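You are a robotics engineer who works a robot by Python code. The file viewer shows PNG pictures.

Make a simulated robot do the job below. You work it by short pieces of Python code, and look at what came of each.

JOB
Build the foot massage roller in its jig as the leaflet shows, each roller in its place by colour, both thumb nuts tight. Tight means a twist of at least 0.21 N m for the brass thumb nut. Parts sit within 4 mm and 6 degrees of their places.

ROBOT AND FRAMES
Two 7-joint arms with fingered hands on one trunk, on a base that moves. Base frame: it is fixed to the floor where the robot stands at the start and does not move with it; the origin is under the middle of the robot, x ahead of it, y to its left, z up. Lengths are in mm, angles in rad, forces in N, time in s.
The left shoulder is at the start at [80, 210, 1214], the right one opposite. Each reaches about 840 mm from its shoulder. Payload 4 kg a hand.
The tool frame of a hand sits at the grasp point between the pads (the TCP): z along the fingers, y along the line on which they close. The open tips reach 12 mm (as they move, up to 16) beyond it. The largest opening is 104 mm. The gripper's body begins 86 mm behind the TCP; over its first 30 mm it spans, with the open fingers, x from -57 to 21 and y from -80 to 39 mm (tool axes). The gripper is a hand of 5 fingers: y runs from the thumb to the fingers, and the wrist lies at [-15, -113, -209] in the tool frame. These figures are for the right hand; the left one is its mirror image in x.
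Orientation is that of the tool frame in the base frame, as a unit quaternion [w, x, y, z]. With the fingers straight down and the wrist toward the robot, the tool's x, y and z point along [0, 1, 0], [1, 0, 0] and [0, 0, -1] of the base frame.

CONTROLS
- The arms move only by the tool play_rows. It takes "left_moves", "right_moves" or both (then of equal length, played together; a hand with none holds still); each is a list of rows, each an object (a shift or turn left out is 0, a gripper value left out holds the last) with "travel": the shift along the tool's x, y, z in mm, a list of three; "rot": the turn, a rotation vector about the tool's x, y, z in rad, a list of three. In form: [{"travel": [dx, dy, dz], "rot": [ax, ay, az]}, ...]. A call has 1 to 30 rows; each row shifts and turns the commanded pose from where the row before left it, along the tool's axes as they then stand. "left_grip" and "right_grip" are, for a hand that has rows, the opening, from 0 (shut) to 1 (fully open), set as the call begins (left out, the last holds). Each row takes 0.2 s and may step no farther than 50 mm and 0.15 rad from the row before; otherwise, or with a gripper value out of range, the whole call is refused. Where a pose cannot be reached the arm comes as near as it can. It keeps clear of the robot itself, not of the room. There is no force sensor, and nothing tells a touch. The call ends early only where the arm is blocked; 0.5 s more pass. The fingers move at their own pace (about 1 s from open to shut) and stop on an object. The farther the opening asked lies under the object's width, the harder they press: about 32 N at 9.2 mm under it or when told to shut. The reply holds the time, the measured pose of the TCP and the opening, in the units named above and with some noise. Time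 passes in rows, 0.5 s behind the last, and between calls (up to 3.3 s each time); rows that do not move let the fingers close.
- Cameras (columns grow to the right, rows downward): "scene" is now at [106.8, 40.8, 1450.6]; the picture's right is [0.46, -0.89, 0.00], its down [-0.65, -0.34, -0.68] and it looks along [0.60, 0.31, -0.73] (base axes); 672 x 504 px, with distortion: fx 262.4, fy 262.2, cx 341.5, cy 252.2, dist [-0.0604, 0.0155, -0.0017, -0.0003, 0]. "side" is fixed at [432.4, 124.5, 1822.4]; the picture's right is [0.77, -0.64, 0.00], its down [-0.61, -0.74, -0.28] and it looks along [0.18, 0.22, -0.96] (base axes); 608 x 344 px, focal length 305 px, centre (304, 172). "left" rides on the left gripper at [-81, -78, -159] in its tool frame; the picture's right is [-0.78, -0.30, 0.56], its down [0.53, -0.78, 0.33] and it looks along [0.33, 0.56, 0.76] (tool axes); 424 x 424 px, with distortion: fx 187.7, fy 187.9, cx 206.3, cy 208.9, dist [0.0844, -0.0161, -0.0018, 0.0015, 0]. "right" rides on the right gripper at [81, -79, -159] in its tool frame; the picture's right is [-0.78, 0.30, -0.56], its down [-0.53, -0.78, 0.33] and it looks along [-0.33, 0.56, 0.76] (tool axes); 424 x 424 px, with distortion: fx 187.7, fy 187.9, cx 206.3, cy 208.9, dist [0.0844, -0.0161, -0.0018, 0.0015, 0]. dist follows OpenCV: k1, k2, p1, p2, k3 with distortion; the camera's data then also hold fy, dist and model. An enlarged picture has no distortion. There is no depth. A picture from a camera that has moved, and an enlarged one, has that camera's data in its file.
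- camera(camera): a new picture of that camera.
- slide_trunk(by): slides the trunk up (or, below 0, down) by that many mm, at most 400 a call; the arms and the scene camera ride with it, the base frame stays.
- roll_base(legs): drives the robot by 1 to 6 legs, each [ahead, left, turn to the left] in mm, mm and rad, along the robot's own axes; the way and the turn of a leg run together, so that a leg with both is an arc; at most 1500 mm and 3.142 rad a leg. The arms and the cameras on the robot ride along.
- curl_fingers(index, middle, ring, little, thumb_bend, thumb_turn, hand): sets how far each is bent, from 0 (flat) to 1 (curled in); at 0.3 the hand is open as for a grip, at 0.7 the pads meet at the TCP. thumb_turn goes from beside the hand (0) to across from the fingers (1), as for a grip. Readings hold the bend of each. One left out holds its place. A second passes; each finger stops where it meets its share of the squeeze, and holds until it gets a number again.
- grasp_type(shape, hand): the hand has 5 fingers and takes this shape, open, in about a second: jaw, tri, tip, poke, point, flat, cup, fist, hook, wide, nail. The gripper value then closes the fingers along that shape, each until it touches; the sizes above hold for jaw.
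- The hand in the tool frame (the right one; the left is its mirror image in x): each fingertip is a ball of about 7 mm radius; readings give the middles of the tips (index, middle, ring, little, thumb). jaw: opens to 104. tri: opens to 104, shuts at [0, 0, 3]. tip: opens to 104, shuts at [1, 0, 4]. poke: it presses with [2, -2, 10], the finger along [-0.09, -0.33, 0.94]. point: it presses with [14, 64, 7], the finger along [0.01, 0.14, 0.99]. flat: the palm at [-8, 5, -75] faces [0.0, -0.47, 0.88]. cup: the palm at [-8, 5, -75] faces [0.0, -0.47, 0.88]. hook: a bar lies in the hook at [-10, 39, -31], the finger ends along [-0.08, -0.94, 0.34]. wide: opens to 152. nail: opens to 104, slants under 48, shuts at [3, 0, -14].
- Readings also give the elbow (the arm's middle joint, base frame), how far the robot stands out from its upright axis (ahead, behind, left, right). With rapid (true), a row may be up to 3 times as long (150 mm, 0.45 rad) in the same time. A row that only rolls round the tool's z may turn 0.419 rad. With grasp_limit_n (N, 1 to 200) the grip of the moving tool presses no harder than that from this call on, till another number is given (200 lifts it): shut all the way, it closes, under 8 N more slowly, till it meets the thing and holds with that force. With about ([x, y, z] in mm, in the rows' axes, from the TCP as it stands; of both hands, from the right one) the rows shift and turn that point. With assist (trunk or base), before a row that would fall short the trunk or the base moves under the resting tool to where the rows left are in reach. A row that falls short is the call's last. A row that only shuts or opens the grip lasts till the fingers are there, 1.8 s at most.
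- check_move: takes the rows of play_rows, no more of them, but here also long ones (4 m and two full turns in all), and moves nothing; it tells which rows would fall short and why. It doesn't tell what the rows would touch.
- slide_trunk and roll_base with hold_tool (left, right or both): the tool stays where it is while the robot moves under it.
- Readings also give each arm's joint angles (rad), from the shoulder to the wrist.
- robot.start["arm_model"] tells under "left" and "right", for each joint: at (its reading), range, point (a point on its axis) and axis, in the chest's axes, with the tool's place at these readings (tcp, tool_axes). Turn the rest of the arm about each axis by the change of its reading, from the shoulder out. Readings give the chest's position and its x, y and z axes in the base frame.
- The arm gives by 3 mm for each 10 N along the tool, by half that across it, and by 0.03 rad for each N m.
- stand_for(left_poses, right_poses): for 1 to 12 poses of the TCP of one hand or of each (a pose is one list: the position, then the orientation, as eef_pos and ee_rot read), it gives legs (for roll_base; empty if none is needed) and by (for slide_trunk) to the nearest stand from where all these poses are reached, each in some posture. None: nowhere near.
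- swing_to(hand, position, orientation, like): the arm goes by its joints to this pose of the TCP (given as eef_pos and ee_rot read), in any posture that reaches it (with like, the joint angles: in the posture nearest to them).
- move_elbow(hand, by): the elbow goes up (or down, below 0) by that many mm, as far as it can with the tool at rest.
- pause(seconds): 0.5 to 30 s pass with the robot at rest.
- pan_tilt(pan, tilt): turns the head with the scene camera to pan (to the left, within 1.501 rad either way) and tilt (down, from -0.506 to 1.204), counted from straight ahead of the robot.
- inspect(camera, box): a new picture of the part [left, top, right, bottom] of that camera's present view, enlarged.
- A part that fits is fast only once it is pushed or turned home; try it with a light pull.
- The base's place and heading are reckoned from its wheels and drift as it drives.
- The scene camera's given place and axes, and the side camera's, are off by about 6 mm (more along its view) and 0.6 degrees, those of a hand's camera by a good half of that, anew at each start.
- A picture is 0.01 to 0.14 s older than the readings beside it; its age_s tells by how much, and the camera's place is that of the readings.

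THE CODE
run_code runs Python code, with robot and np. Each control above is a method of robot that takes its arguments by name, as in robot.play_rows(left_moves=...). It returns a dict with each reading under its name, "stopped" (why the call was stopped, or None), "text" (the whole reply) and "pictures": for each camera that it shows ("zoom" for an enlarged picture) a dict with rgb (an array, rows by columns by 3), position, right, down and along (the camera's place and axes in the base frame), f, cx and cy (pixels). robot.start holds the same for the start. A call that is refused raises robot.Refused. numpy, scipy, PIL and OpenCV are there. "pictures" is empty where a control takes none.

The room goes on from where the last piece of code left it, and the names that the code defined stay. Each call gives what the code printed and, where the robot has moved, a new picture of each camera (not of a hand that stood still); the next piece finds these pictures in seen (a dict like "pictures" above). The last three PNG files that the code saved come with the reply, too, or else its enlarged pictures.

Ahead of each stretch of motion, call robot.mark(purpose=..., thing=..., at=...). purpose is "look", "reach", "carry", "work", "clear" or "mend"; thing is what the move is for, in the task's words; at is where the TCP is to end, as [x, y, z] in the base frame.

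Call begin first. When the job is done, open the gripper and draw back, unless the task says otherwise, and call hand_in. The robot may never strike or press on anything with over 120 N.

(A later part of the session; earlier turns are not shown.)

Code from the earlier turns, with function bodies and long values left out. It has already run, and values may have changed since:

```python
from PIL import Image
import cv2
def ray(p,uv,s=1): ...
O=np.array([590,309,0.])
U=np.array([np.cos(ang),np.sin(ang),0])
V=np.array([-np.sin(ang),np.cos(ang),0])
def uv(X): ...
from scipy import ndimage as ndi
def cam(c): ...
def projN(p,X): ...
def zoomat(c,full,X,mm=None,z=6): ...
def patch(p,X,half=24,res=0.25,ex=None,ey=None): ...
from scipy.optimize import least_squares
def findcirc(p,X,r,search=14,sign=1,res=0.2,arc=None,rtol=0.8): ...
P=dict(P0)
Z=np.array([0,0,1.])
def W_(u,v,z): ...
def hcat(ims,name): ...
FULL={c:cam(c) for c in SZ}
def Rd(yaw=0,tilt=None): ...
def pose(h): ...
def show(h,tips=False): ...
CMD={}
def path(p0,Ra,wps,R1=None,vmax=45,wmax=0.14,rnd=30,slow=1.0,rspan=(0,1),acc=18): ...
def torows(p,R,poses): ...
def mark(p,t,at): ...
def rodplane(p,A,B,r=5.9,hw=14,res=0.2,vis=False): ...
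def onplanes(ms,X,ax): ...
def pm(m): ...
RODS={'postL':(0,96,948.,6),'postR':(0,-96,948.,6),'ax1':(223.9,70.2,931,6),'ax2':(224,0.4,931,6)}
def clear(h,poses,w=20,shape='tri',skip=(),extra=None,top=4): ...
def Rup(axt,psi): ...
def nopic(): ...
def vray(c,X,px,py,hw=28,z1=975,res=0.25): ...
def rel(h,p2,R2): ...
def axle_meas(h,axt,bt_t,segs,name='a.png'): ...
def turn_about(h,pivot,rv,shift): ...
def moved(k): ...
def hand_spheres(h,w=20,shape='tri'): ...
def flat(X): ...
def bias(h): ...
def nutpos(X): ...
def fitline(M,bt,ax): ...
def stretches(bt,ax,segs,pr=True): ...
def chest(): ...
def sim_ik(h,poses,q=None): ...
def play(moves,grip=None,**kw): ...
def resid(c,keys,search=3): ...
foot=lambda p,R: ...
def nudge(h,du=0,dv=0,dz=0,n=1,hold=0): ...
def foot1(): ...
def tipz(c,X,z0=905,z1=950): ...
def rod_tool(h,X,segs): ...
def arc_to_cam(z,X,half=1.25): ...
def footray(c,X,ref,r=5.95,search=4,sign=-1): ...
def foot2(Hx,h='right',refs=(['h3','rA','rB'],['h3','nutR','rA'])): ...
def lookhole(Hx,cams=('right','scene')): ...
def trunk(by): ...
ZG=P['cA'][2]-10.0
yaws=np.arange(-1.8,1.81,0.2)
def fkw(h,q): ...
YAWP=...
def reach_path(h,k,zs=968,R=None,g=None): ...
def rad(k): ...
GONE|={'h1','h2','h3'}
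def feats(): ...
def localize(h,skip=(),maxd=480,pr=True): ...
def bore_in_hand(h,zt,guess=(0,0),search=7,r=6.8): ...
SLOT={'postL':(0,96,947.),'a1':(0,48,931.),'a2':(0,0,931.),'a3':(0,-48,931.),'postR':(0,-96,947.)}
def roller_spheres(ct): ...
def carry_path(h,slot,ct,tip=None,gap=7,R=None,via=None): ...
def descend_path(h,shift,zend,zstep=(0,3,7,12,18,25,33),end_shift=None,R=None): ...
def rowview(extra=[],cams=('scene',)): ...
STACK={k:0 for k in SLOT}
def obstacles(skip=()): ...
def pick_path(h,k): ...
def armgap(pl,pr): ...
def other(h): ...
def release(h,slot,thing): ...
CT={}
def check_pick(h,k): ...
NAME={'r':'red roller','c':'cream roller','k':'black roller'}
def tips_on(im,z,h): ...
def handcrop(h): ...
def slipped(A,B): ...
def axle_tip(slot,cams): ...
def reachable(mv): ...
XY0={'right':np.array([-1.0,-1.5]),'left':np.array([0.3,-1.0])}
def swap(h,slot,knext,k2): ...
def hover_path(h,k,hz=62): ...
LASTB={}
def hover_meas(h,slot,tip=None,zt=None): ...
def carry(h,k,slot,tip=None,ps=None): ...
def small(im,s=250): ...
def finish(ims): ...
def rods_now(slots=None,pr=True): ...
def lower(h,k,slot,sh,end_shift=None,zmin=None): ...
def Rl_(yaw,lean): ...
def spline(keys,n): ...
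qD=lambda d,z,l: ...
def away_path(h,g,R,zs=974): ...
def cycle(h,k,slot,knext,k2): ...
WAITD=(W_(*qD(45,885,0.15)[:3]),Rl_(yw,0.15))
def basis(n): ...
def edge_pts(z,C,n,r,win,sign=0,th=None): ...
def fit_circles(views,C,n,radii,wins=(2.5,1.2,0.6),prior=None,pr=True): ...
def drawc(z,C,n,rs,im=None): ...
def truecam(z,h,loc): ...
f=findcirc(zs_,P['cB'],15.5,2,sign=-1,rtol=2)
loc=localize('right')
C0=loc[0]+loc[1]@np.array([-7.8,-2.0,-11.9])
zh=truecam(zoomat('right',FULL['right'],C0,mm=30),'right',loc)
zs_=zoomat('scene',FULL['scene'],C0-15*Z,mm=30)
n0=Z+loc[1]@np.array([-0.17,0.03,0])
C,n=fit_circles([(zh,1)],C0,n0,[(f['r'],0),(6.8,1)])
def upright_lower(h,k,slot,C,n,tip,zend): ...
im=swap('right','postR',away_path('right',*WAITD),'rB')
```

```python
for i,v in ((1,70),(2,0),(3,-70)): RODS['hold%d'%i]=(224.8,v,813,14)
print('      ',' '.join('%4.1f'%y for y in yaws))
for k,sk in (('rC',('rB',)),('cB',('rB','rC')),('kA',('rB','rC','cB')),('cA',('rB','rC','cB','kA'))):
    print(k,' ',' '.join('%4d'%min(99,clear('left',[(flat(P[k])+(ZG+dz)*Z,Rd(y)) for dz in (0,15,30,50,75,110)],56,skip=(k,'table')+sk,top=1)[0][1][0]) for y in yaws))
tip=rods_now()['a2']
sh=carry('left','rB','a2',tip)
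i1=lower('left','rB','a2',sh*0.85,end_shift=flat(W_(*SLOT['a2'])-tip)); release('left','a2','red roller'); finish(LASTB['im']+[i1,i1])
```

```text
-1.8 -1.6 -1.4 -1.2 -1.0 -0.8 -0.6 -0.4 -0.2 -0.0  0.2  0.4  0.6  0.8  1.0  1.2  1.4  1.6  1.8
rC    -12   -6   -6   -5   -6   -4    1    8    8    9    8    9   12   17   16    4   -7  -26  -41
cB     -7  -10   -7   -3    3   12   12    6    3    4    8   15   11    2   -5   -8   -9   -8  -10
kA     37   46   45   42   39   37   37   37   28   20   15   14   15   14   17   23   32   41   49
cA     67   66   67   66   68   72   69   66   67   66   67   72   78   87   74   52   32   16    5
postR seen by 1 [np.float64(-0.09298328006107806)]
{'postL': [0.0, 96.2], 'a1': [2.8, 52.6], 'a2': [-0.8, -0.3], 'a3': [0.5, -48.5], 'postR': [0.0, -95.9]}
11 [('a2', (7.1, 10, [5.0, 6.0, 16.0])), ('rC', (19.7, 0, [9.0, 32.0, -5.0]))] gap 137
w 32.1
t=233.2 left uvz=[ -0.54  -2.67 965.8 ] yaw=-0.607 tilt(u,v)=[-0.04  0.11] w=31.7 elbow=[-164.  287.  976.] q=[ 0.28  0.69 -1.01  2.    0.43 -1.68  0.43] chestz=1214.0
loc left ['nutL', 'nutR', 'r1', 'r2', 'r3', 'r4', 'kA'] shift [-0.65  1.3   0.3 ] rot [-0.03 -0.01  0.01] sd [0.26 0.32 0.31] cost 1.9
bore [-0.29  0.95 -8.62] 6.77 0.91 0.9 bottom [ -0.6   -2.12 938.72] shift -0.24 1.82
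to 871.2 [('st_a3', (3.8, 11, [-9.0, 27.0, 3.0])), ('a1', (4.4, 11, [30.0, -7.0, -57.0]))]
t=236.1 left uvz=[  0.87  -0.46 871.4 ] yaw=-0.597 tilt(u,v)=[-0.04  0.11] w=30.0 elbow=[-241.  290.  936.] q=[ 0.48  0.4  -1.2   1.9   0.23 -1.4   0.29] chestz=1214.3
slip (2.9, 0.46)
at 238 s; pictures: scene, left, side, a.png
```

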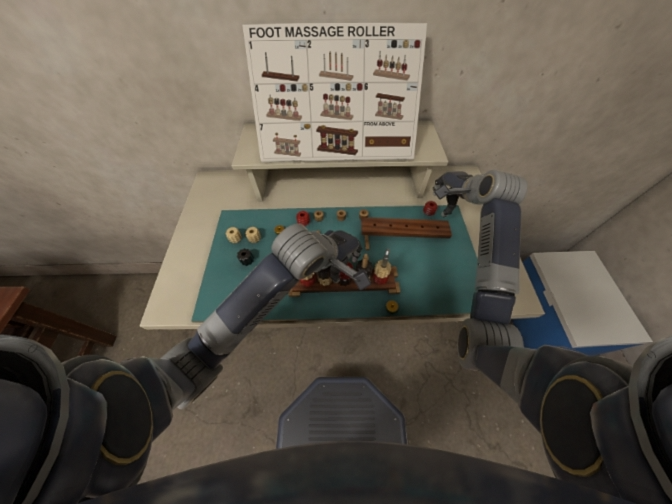

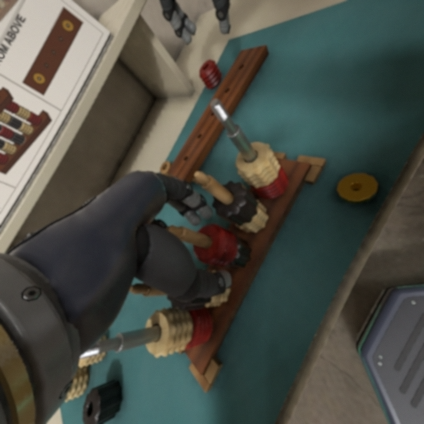

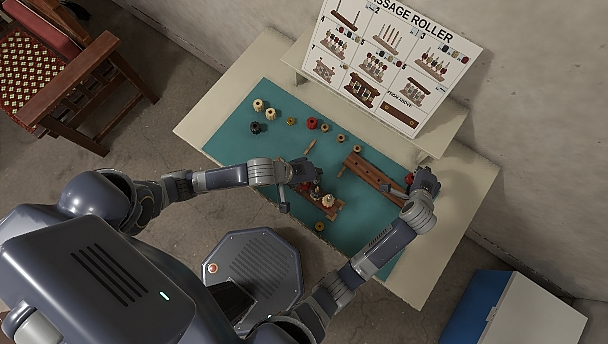

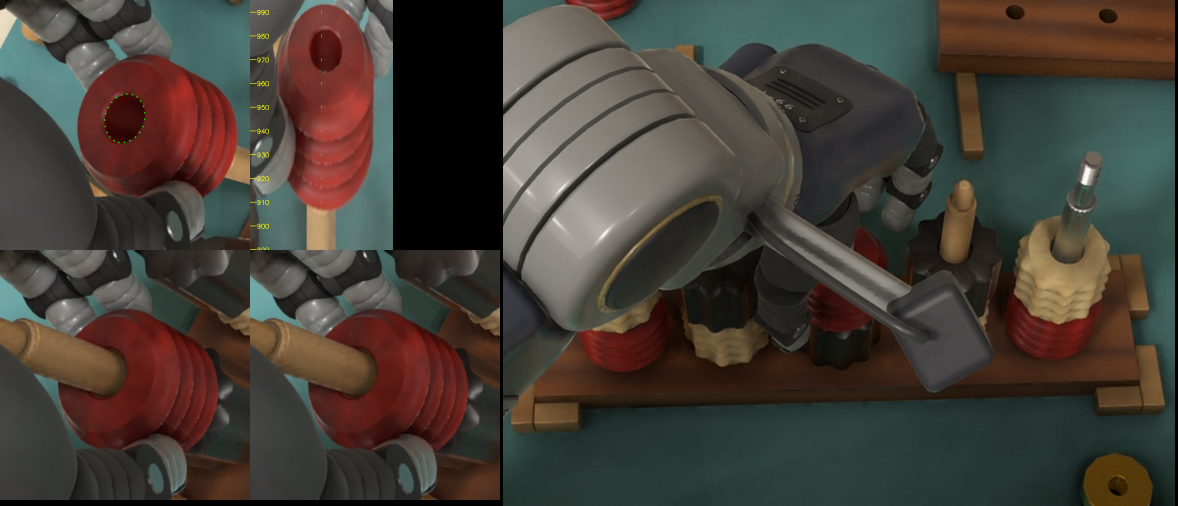

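```python
YAWP.update(rC=-0.3,cB=-0.7,kA=-0.6,cA=-0.6)
pt,Rt=localize('right',skip=()); err=pt-CMD['right'][0]; print('right true-cmd',err@U,err@V,err[2])
ent=spline([qD(45,885,0.15),qD(30,852,0.25),qD(8,839,0.25),qD(0,824,0.1),qD(0,ZG+0.5,0)],10)
ent=[(p_+0.8*V+1.0*U*0,R_) for p_,R_ in ent]
print([ (round(np.linalg.norm(r_['travel'])),round(np.linalg.norm(r_['rot']),2)) for r_ in torows(*CMD['right'],ent)])
mv={'left':hover_path('left','rC',hz=66),'right':ent}
c1=clear('left',mv['left'],56,skip=('table','a2','st_a2'),top=2); c2=clear('right',ent,56,skip=('table',),top=3); print(c1,c2,armgap(mv['left'],mv['right']))
assert c1[0][1][0]>1.5 and reachable(mv)
mark('reach','red roller',ent[-1][0]); play(mv,grasp_limit_n=6); im=check_pick('right','rD'); show('left'); finish([im])
```

```text
loc right ['r2', 'r3', 'r4', 'r5', 'rD'] shift [-0.38  0.23 -0.3 ] rot [ 0.01  0.01 -0.02] sd [0.23 0.19 0.33] cost 0.4
right true-cmd 0.10266548057434458 1.190910302274281 -2.000549130696754
[(6, np.float64(0.03)), (8, np.float64(0.03)), (10, np.float64(0.03)), (11, np.float64(0.01)), (13, np.float64(0.0)), (14, np.float64(0.0)), (9, np.float64(0.04)), (7, np.float64(0.08)), (5, np.float64(0.07)), (4, np.float64(0.05))]
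[('st_a3', (6.0, 0, [-9.0, 35.0, 3.0])), ('a1', (9.2, 0, [30.0, -7.0, -57.0]))] [('rail2', (1.1, 9, [0.0, -35.0, 3.0])), ('rD', (6.5, 7, [0.0, -35.0, 3.0])), ('legR', (9.0, 9, [9.0, 49.0, -48.0]))] 136
t=240.3 right uvz=[ 241.67 -279.08  815.3 ] yaw=0.052 tilt(u,v)=[0.11 0.23] w=56.8 elbow=[-168. -256.  978.] q=[ 0.28  0.73 -0.18  0.94  0.28 -1.03 -0.25] chestz=1212.9
loc right ['r3', 'r4', 'r5'] shift [-0.51  0.12  0.32] rot [ 0.01  0.01 -0.11] sd [0.15 0.24 0.54] cost 4.4
roller in tool [ -3.93  -0.86 -10.71]
bore [ -4.09  -0.59 -10.71] r 6.77 score 0.92 inl 0.94
t=240.3 left uvz=[209.87 117.68 883.  ] yaw=-0.301 tilt(u,v)=[-0.31  0.09] w=57.4 elbow=[-142.  311.  996.] q=[ 0.39  0.81 -0.85  1.29  0.48 -1.21  0.2 ] chestz=1212.9
at 240 s; pictures: scene, right, left, side, a.png
```

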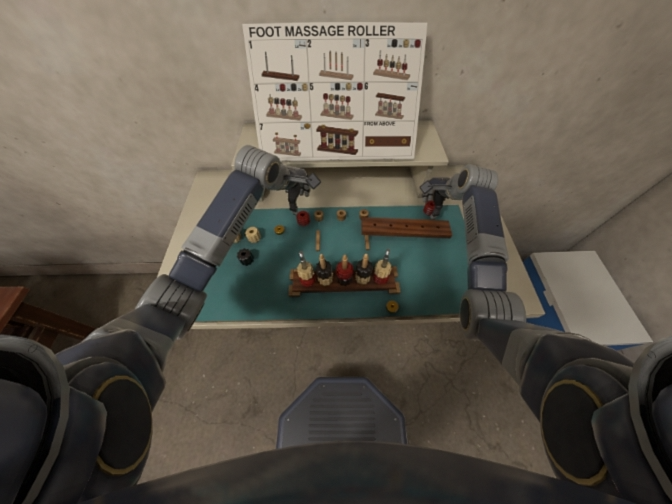

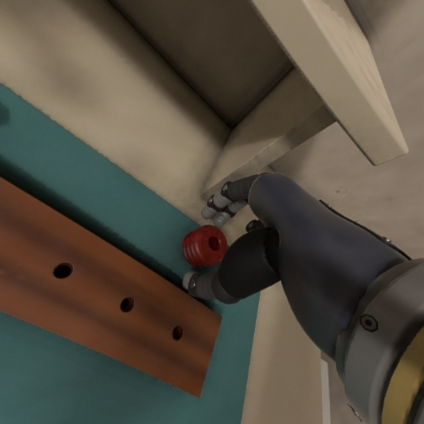

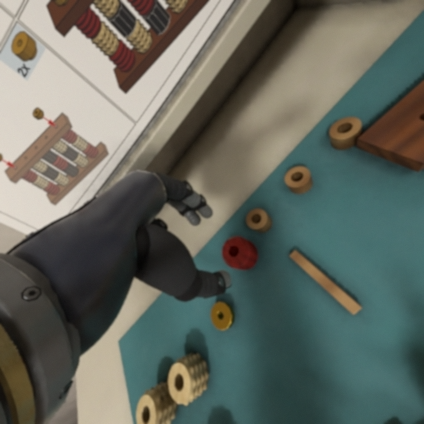

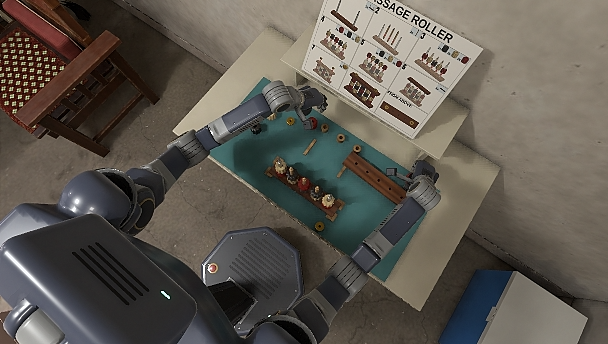

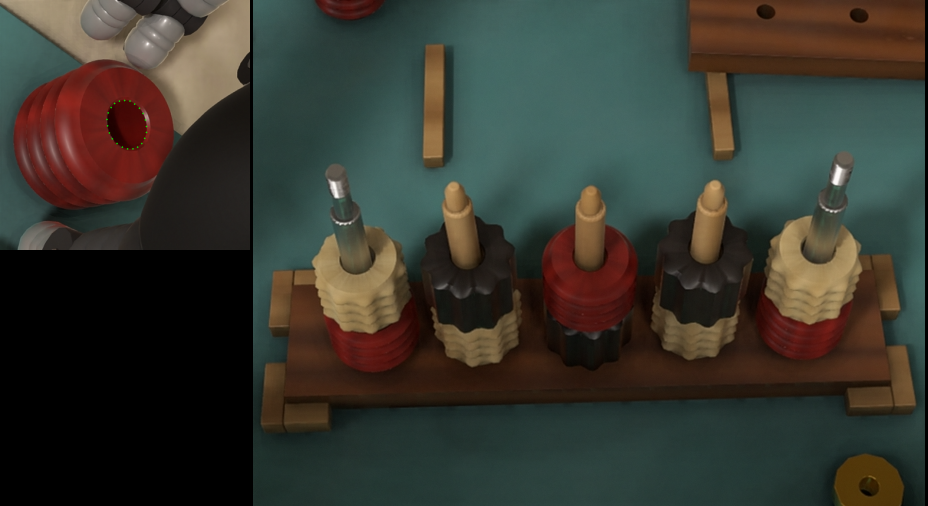

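```python
XY0['right']=np.array([0.0,-1.5])
tip=rods_now(['postR'])['postR']; tip=W_(0.4,-95.9,947)
c0,Rc=CMD['right']; c0=c0-2.2*V; ct=np.r_[-1.5,-2.5,CT['right'][2]]; Rs=Rd(0.6); tg=tip+43*Z-Rs@ct
ex=[(c0-3*U+5*Z,Rc),(c0-11*U+15*Z,Rc),(c0-24*U+28*Z,Rc),(c0-40*U+50*Z,Rc)]
ps=ex+path(*ex[-1],[c0-85*U+120*Z+20*V,tg+16*Z+(W_(30,-45,0)-O),tg+13*Z,tg],Rs,rspan=(0.1,0.9),vmax=45,acc=28,slow=3.2,rnd=24)
sh=carry('right','rD','postR',tip,ps=ps)
```

```text
postR seen by 1 [np.float64(-0.06759121951534128)]
{'postR': [0.0, -95.9]}
14 [('postR', (6.1, 13, [6.0, -2.0, 14.0])), ('rail2', (7.4, 0, [0.0, -27.0, 3.0]))] gap 100
recentred [ -0.95   1.66 -13.42]
w 31.6
t=245.7 right uvz=[  1.13 -92.08 980.3 ] yaw=0.603 tilt(u,v)=[0.1  0.35] w=31.4 elbow=[-240. -225.  934.] q=[ 0.18  0.44 -0.36  2.11  0.44 -1.88 -0.17] chestz=1212.7
loc right ['nutR', 'r2', 'HB2'] shift [-0.03  0.19 -0.78] rot [-0.03  0.03 -0.01] sd [0.39 0.38 0.54] cost 0.6
bore [ -0.33  -2.46 -13.42] 6.6 0.87 0.79 bottom [ -0.72 -93.43 956.93] shift 1.12 -2.47
at 246 s; pictures: scene, right, side, a.png
```

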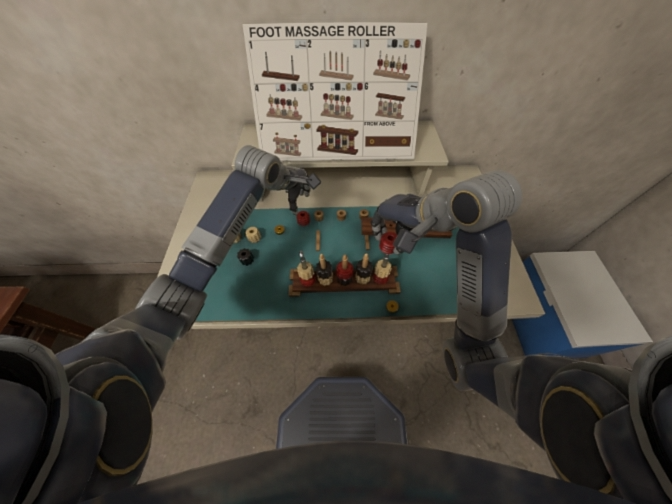

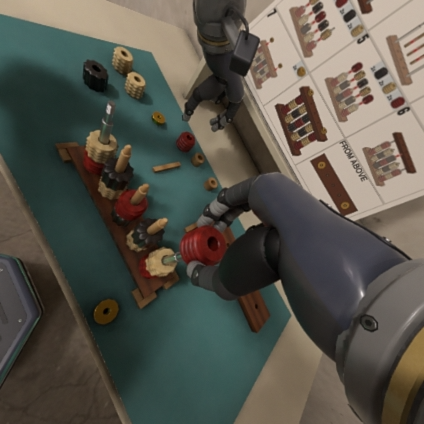

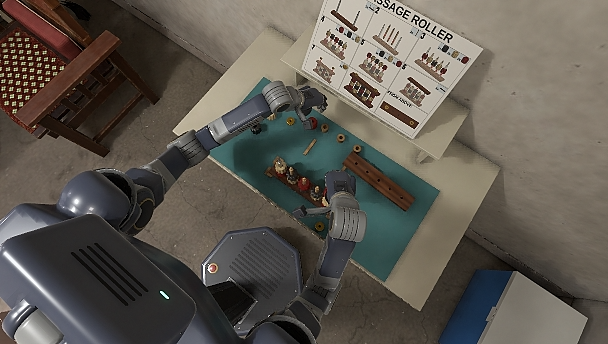

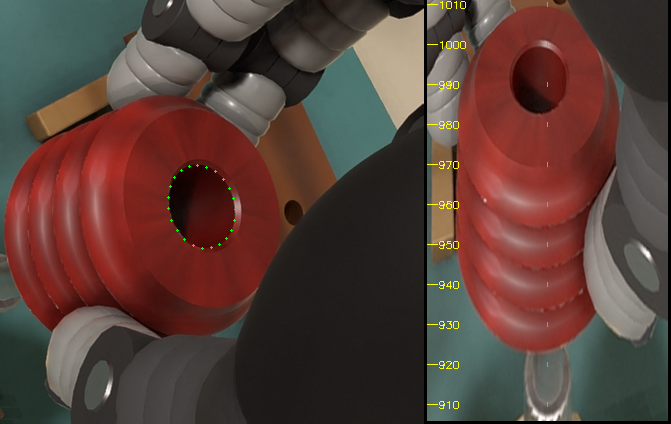

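```python
i1=lower('right','rD','postR',sh*0.85); release('right','postR','red roller')
WAITR=(W_(160,-250,900),Rd(-0.047))
im=swap('right','postR',away_path('right',*WAITR),'rC'); finish(LASTB['im']+[i1,im])
```

```text
to 902.4 [('st_a3', (15.8, 10, [9.0, 27.0, 3.0])), ('a3', (18.6, 7, [9.0, 27.0, 3.0]))]
t=248.4 right uvz=[  2.02 -94.18 901.9 ] yaw=0.603 tilt(u,v)=[0.17 0.44] w=30.5 elbow=[-311. -214.  914.] q=[ 0.22  0.19 -0.38  2.04  0.35 -1.61 -0.34] chestz=1213.4
slip (4.5, 0.52)
[('a3', (20.2, 0, [9.0, 35.0, 3.0])), ('st_a3', (32.9, 0, [9.0, 35.0, 3.0]))] [('hold1', (11.8, 3, [-9.0, 35.0, 3.0])), ('shelf', (19.8, 0, [9.0, 41.0, -61.0]))] gap 99
t=252.4 left uvz=[208.68 119.03 815.4 ] yaw=-0.301 tilt(u,v)=[-0.16  0.04] w=57.4 elbow=[-163.  302.  980.] q=[ 0.37  0.72 -0.87  1.17  0.43 -1.03  0.16] chestz=1214.6
loc left ['nutL', 'cB', 'HB1', 'HB2', 'HB3'] shift [0.03 0.13 1.11] rot [-0.05 -0.03  0.07] sd [0.12 0.14 0.16] cost 1.2
roller in tool [-1.13  1.61 -9.83]
bore [-1.23  1.63 -9.83] r 6.73 score 0.85 inl 0.85
at 252 s; pictures: scene, right, left, side, a.png
```

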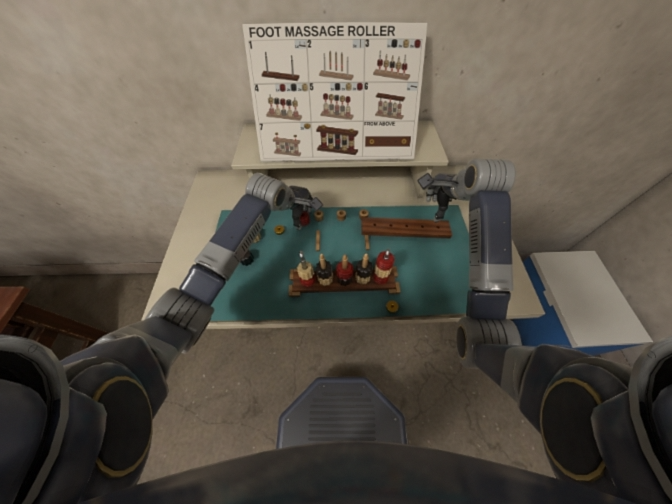

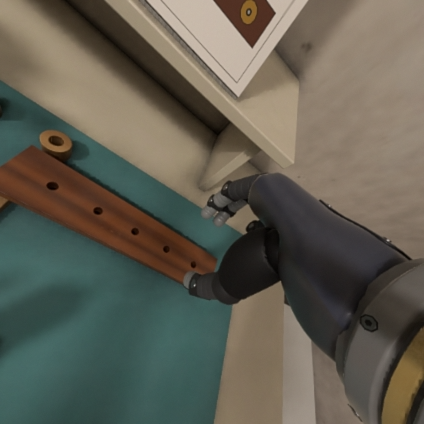

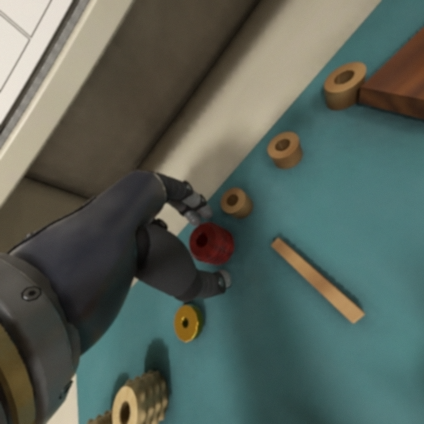

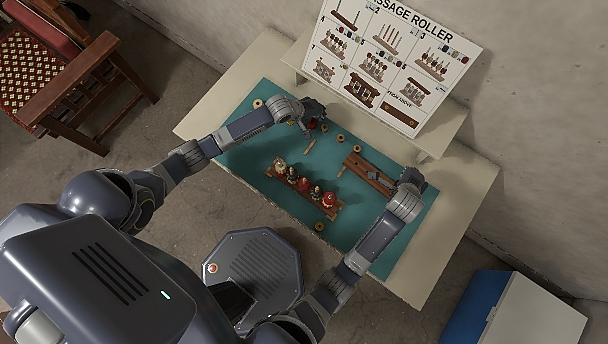

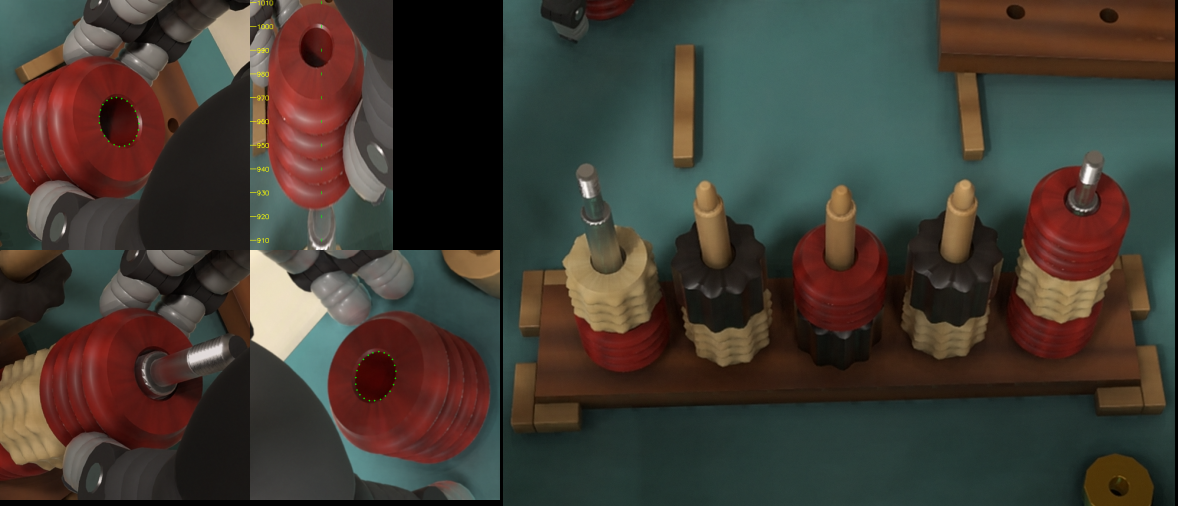

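```python
def next_pick(h,slot,k2):
    c0,Rc=CMD[h]; g=flat(P[k2])+ZG*Z; R=Rd(YAWP[k2]); zs=974; d=np.linalg.norm(flat(g-c0)); e=flat(g-c0)/d
    wp=[np.r_[c0[:2],zs+14],np.r_[(c0+e*min(d*0.6,150))[:2],zs+4],np.r_[g[:2],ZG+75],g]; L0=zs-c0[2]
    ps=path(c0,Rc,wp,R,rspan=(L0/(L0+d+130),0.8),vmax=46,acc=18,slow=2.0,rnd=28)
    cl=clear(h,ps,56,skip=('table',slot,'st_'+slot,k2),top=2); gap=armgap(ps,[CMD['right']]); print(len(ps),cl,gap)
    assert cl[0][1][0]>1.5 and gap>20 and reachable({h:ps})
    mark('reach',NAME[k2[0]],g); play({h:ps}); return check_pick(h,k2)
tip=rods_now()['postL']
sh=carry('left','rC','postL',tip); i1=lower('left','rC','postL',sh*0.85); release('left','postL','red roller')
im=next_pick('left','postL','cB'); finish(LASTB['im']+[i1,im]); TIP=rods_now(['a1','a2','a3'])
```

```text
postR seen by 0 []
{'postL': [0.2, 96.0], 'a1': [3.3, 52.0], 'a2': [-0.1, -0.5], 'a3': [0.8, -48.6], 'postR': [0.0, -96.0]}
11 [('postL', (6.2, 10, [-4.0, -9.0, 15.0])), ('shelf', (13.2, 2, [9.0, 44.0, -48.0]))] gap 170
w 30.4
t=256.8 left uvz=[  1.87  95.89 980.6 ] yaw=-0.600 tilt(u,v)=[ 0.04 -0.11] w=30.3 elbow=[-205.  327.  963.] q=[ 0.61  0.62 -0.94  2.14  0.6  -1.75  0.18] chestz=1215.0
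loc left ['r1', 'cA', 'cB', 'kA', 'HB2'] shift [-0.67 -0.01 -0.05] rot [-0.02  0.02  0.03] sd [0.39 0.53 0.37] cost 0.5
bore [ 1.14 -0.62 -9.83] 6.81 0.92 0.96 bottom [  1.33  97.12 954.38] shift -1.16 -1.13
to 906.0 [('a1', (15.9, 10, [-9.0, 27.0, 3.0])), ('st_a1', (18.2, 10, [-9.0, 27.0, 3.0]))]
t=259.3 left uvz=[ -0.31  94.71 905.5 ] yaw=-0.600 tilt(u,v)=[-0.11 -0.04] w=29.5 elbow=[-285.  298.  928.] q=[ 0.8   0.33 -1.12  2.08  0.39 -1.54 -0.04] chestz=1214.8
slip (1.7, 0.58)
12 [('kA', (16.2, 11, [-0.0, -44.0, -15.0])), ('cA', (16.7, 11, [-0.0, -44.0, -15.0]))] 194
t=264.7 left uvz=[152.11 262.07 815.9 ] yaw=-0.701 tilt(u,v)=[ 0.07 -0.22] w=57.6 elbow=[-222.  355.  966.] q=[ 0.81  0.65 -0.83  1.25  0.9  -1.21 -0.75] chestz=1213.8
loc left ['nutL', 'kA', 'HB1', 'HB2'] shift [-1.02  0.34  0.41] rot [-0.02 -0.03  0.02] sd [0.25 0.13 0.44] cost 1.0
roller in tool [ -0.1    1.17 -10.  ]
bore [ -0.21   1.06 -10.  ] r 6.77 score 0.81 inl 0.78
{'a1': [2.9, 52.2], 'a2': [-0.7, -0.3], 'a3': [0.7, -48.5]}
at 265 s; pictures: scene, left, side, a.png
```

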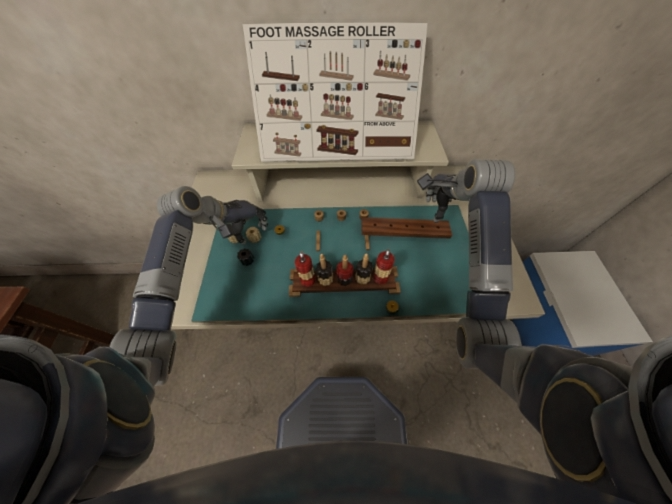

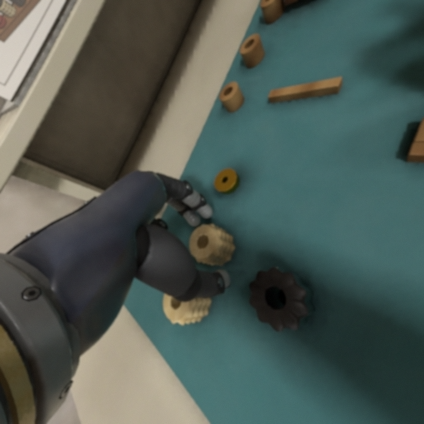

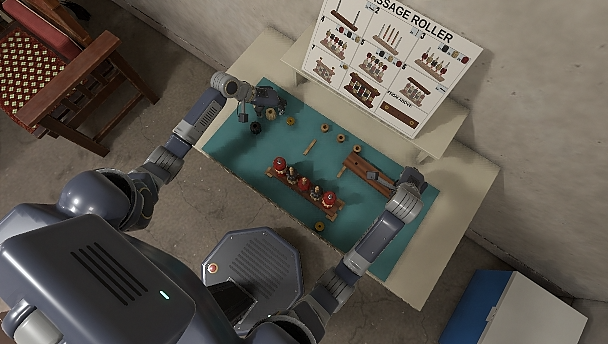

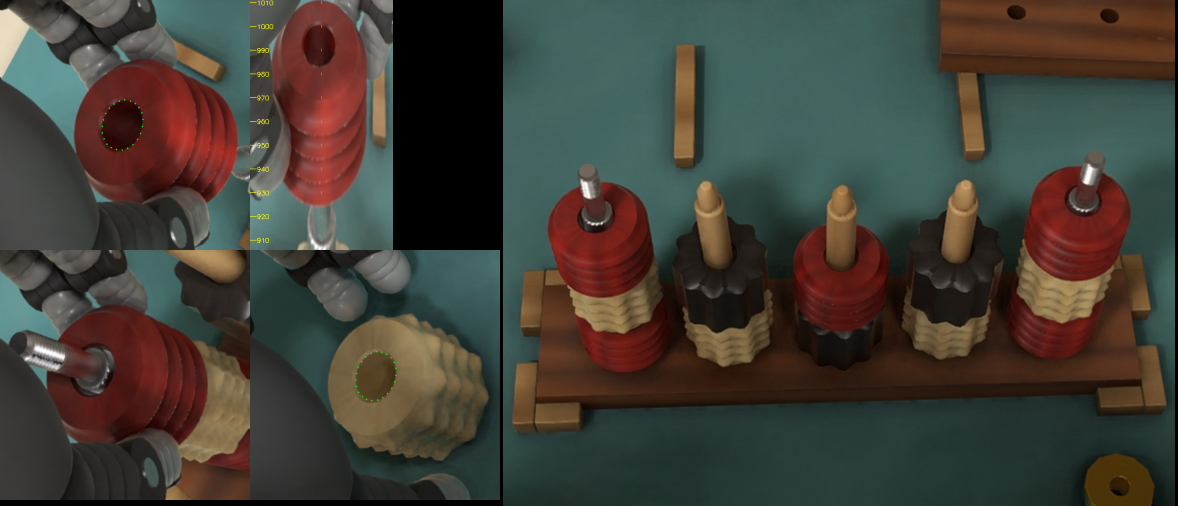

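```python
print(STACK,GONE)
show('left',True); show('right',True)
```

```text
{'postL': 3, 'a1': 2, 'a2': 2, 'a3': 2, 'postR': 3} {'rB', 'h2', 'h3', 'rE', 'kM', 'rB_164', 'rC', 'h1', 'rD', 'cC', 'kR', 'rA', 'kB', 'cM', 'cD', 'nutL_175', 'cR'}
t=264.7 left uvz=[152.11 262.07 815.9 ] yaw=-0.701 tilt(u,v)=[ 0.07 -0.22] w=57.6 elbow=[-222.  355.  966.] q=[ 0.81  0.65 -0.83  1.25  0.9  -1.21 -0.75] chestz=1213.8
   tips [[-9.0, 35.5, 3.6], [9.2, 34.9, 3.6], [25.1, -6.2, -55.4], [36.2, -8.3, -61.9], [0.5, -36.7, 3.5]] bend [0.48, 0.48, 0.95, 0.96, 0.47, 1.0]
t=264.7 right uvz=[ 158.91 -249.41  900.1 ] yaw=-0.043 tilt(u,v)=[0.12 0.23] w=56.1 elbow=[-209. -249.  951.] q=[ 0.31  0.56 -0.25  1.52  0.16 -1.42 -0.01] chestz=1213.8
   tips [[9.0, 35.1, 4.2], [-9.7, 35.0, 3.6], [-24.5, -8.0, -56.3], [-37.1, -7.7, -61.7], [-0.3, -35.9, 3.4]] bend [0.49, 0.48, 0.95, 0.96, 0.48, 1.0]
at 265 s; pictures: none, as the robot has not moved
```

```python
tips=rods_now(['a1','a2','a3']); tip=tips['a3']
sh=carry('left','cB','a3',tip)
i1=lower('left','cB','a3',sh*0.85,end_shift=flat(W_(*SLOT['a3'])-tip))
rowview([LASTB['im'][0],i1])
```

```text
{'a1': [2.9, 52.2], 'a2': [-0.7, -0.3], 'a3': [0.7, -48.5]}
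14 [('a3', (7.1, 13, [5.0, -9.0, 15.0])), ('cA', (17.5, 0, [5.0, -9.0, 15.0]))] gap 61
w 30.7
t=270.0 left uvz=[  1.25 -48.25 962.4 ] yaw=-0.604 tilt(u,v)=[0. 0.] w=31.2 elbow=[-139.  259.  990.] q=[ 0.13  0.76 -1.01  1.9   0.4  -1.65  0.55] chestz=1214.4
loc left ['nutR', 'r2', 'r3', 'r4', 'r5'] shift [-0.54  0.24  0.48] rot [-0.03  0.    0.04] sd [0.36 0.34 0.58] cost 0.6
bore [ -0.67   0.93 -10.  ] 6.84 0.9 0.83 bottom [  1.09 -49.1  936.89] shift -0.37 0.6
to 905.8 [('st_postR', (2.9, 9, [-9.0, 27.0, 3.0])), ('postR', (17.4, 9, [-9.0, 27.0, 3.0]))]
t=272.5 left uvz=[  0.21 -48.28 907.2 ] yaw=-0.604 tilt(u,v)=[0. 0.] w=30.0 elbow=[-176.  269.  965.] q=[ 0.2   0.6  -1.11  1.85  0.28 -1.5   0.49] chestz=1214.4
slip (0.5, 0.86)
at 272 s; pictures: scene, left, side, a.png
```

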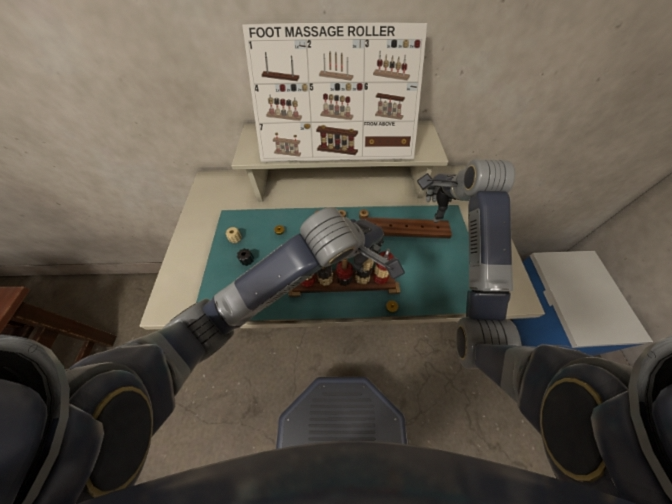

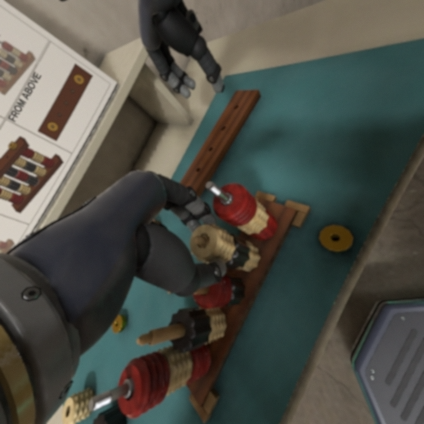

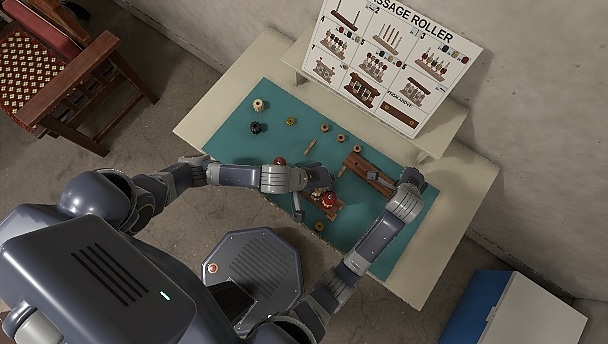

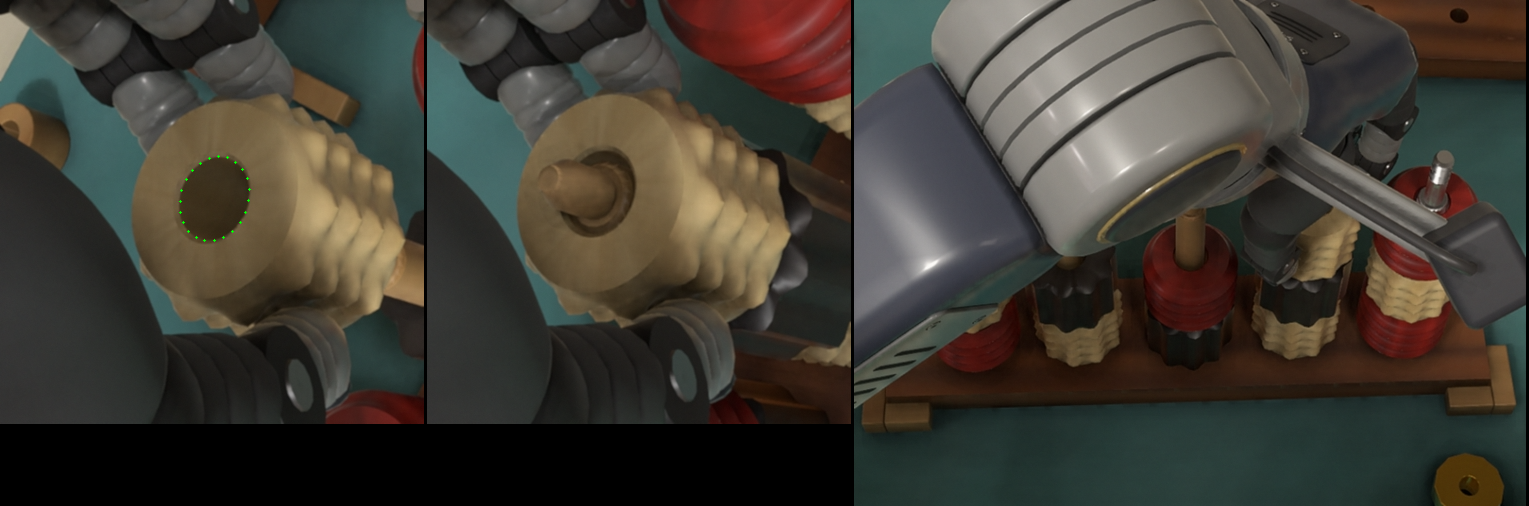

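```python
release('left','a3','cream roller'); im=next_pick('left','a3','kA'); finish([im,im])
```

```text
14 [('st_postR', (5.6, 0, [-9.0, 35.0, 3.0])), ('postR', (18.6, 0, [-9.0, 35.0, 3.0]))] 67
t=278.0 left uvz=[ 75.4  272.04 816.7 ] yaw=-0.604 tilt(u,v)=[0. 0.] w=58.2 elbow=[-295.  319.  929.] q=[ 1.08  0.39 -0.89  1.59  0.73 -1.33 -0.72] chestz=1215.5
loc left ['nutL', 'HB1'] shift [-1.01  0.24 -0.04] rot [-0.04 -0.03 -0.03] sd [0.73 0.33 0.64] cost 1.0
roller in tool [ 1.09  1.08 -9.66]
bore [ 1.03  1.61 -9.66] r 6.73 score 0.93 inl 0.86
at 278 s; pictures: scene, left, side, a.png
```

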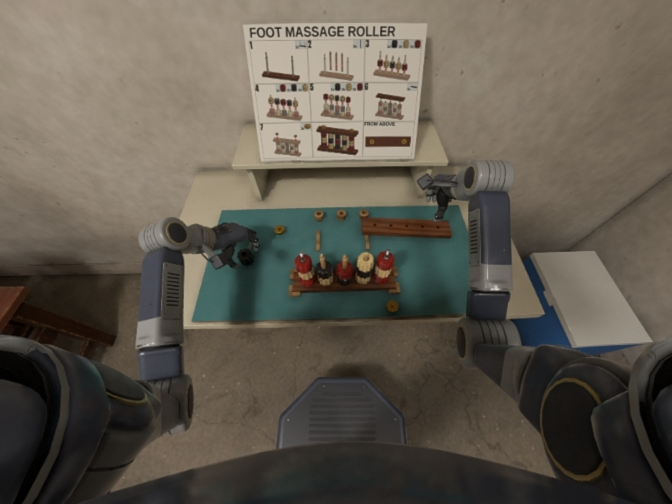

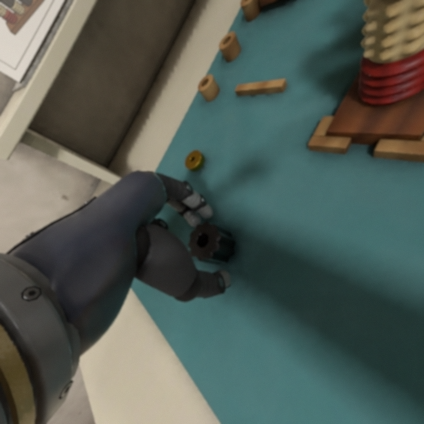

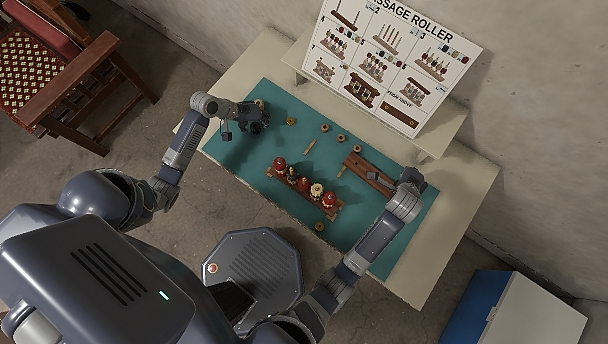

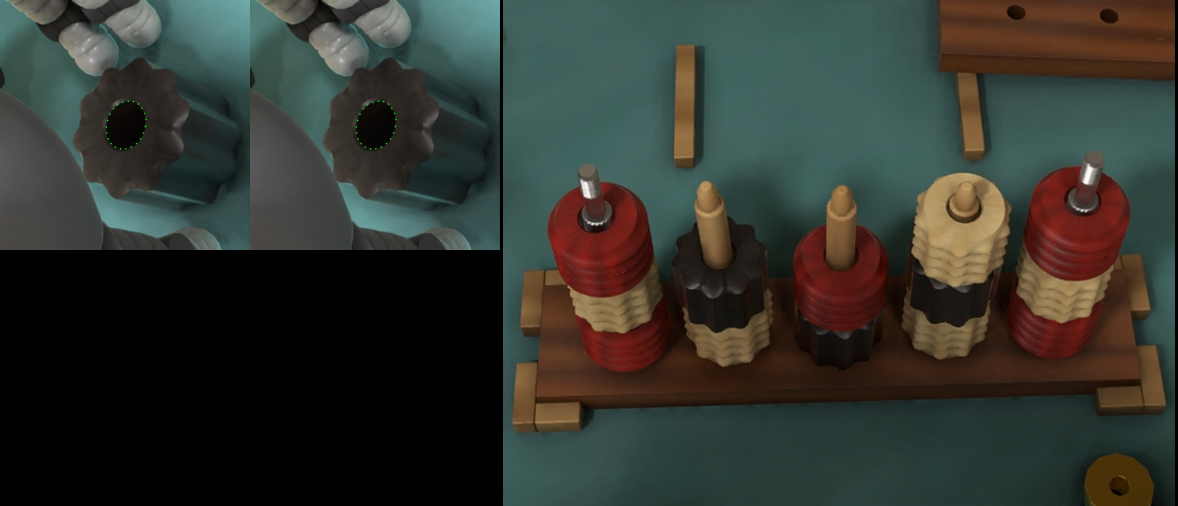

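```python
tips=rods_now(['a1','a2']); tip=tips['a2']
sh=carry('left','kA','a2',tip)
i1=lower('left','kA','a2',sh*0.85,end_shift=flat(W_(*SLOT['a2'])-tip))
rowview([LASTB['im'][0],i1])
```

```text
{'a1': [2.9, 52.1], 'a2': [-0.4, -0.4]}
12 [('postL', (3.6, 6, [-4.0, -9.0, 15.0])), ('a2', (7.2, 11, [10.0, -2.0, 15.0]))] gap 102
w 32.5
t=283.1 left uvz=[ -0.1  -0.2 965.1] yaw=-0.604 tilt(u,v)=[0. 0.] w=30.0 elbow=[-163.  289.  976.] q=[ 0.3   0.69 -1.02  2.    0.43 -1.68  0.43] chestz=1213.1
loc left ['nutL', 'nutR', 'r1', 'r2', 'r3', 'r4'] shift [0.15 0.35 0.22] rot [ 0.01 -0.01 -0.05] sd [0.33 0.35 0.41] cost 1.0
bore [-2.2  -1.46 -9.66] 6.71 0.93 0.88 bottom [ -2.4   -0.83 938.97] shift 2.03 0.45
to 906.1 [('st_a3', (4.0, 7, [-9.0, 27.0, 3.0])), ('a3', (18.3, 6, [-9.0, 27.0, 3.0]))]
t=285.6 left uvz=[  2.33  -1.98 905.5 ] yaw=-0.607 tilt(u,v)=[0. 0.] w=30.3 elbow=[-211.  290.  949.] q=[ 0.4   0.51 -1.13  1.95  0.3  -1.5   0.33] chestz=1213.1
slip (2.9, 0.81)
at 286 s; pictures: scene, left, side, a.png
```

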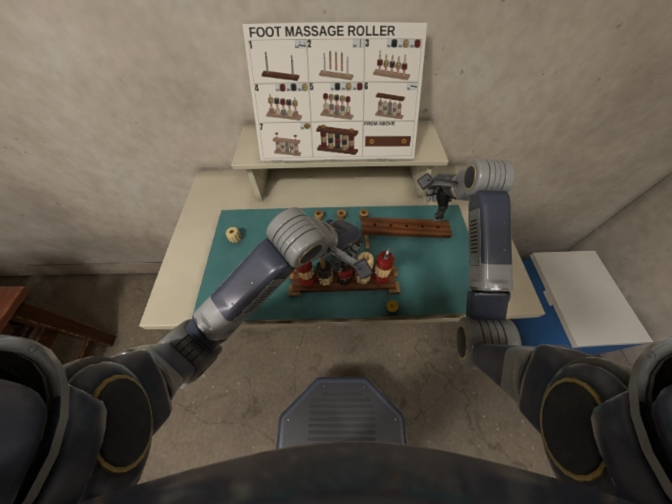

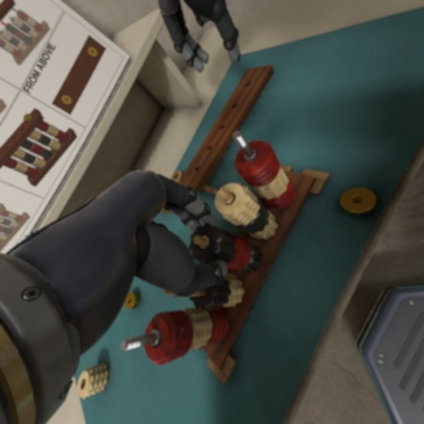

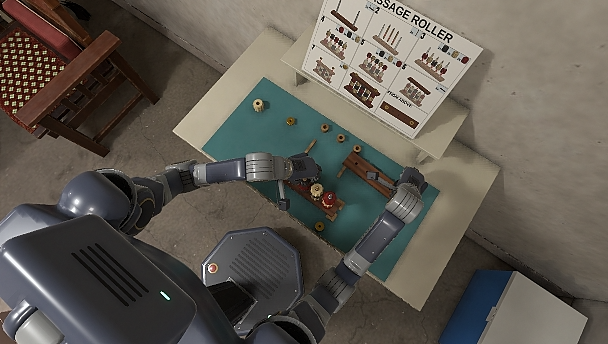

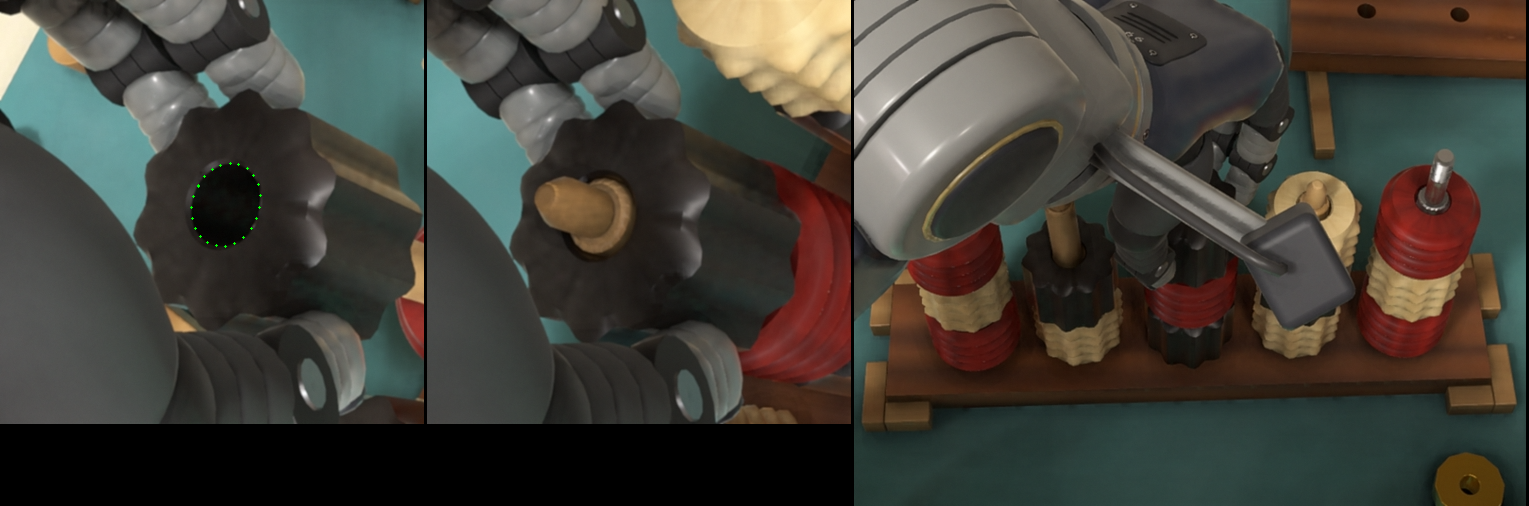

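```python
def pinview(slots,cams=('left','scene'),loc=None,zz=None,half=9,res=0.06):
    out=[]
    for c in cams:
        FULL[c]=cam(c); row=[]
        if c in('left','right'): loc=localize(c)
        for s in slots:
            X=W_(*SLOT[s]) if zz is None else W_(SLOT[s][0],SLOT[s][1],zz); z=zoomat(c,FULL[c],X,mm=14)
            if z is None: row.append(np.zeros((int(2*half/res)+1,)*2+(3,),np.uint8)); continue
            if c in('left','right'): z=truecam(z,c,loc)
            im=patch(z,X,half,res).copy(); n=im.shape[0]; c0=(n-1)//2
            for r_ in (2.2,): cv2.circle(im,(c0,c0),int(r_/res),(0,255,0),1)
            for k in range(-8,9,2):
                cv2.line(im,(int(c0+k/res),0),(int(c0+k/res),6),(255,255,0),1); cv2.line(im,(0,int(c0+k/res)),(6,int(c0+k/res)),(255,255,0),1)
            row.append(im)
        out.append(np.hstack(row))
    Image.fromarray(np.vstack(out)).save('a.png')
pinview(['postL','a1','a2','a3','postR'])
```

```text
loc left ['nutL', 'r1', 'r2', 'r3', 'r4', 'r5', 'HB3'] shift [0.27 0.11 0.47] rot [ 0.05 -0.03 -0.02] sd [0.28 0.35 0.41] cost 1.0
at 286 s; pictures: a.png
```

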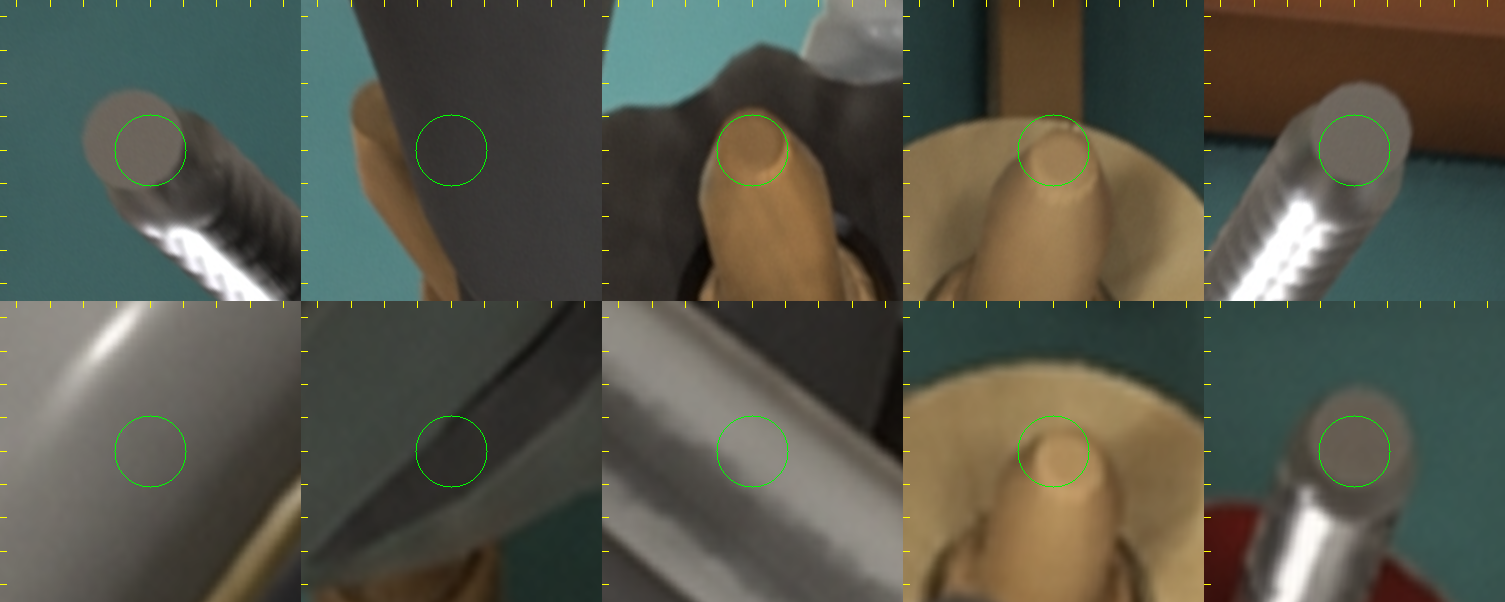

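```python
release('left','a2','black roller'); im=next_pick('left','a2','cA'); finish([im,im])
```

```text
15 [('st_a3', (6.4, 0, [-9.0, 35.0, 3.0])), ('a3', (20.1, 0, [-9.0, 35.0, 3.0]))] 107
t=291.0 left uvz=[154.24 319.75 816.7 ] yaw=-0.604 tilt(u,v)=[0.11 0.04] w=57.4 elbow=[-227.  366.  971.] q=[ 0.88  0.68 -0.78  1.19  0.91 -1.23 -0.79] chestz=1212.9
loc left ['nutL', 'HB1'] shift [-0.3   0.74 -0.26] rot [ 0.01 -0.   -0.05] sd [0.67 0.37 0.73] cost 0.7
roller in tool [-0.84 -0.57 -9.89]
bore [-1.12 -0.52 -9.89] r 6.75 score 0.78 inl 0.75
at 291 s; pictures: scene, left, side, a.png
```

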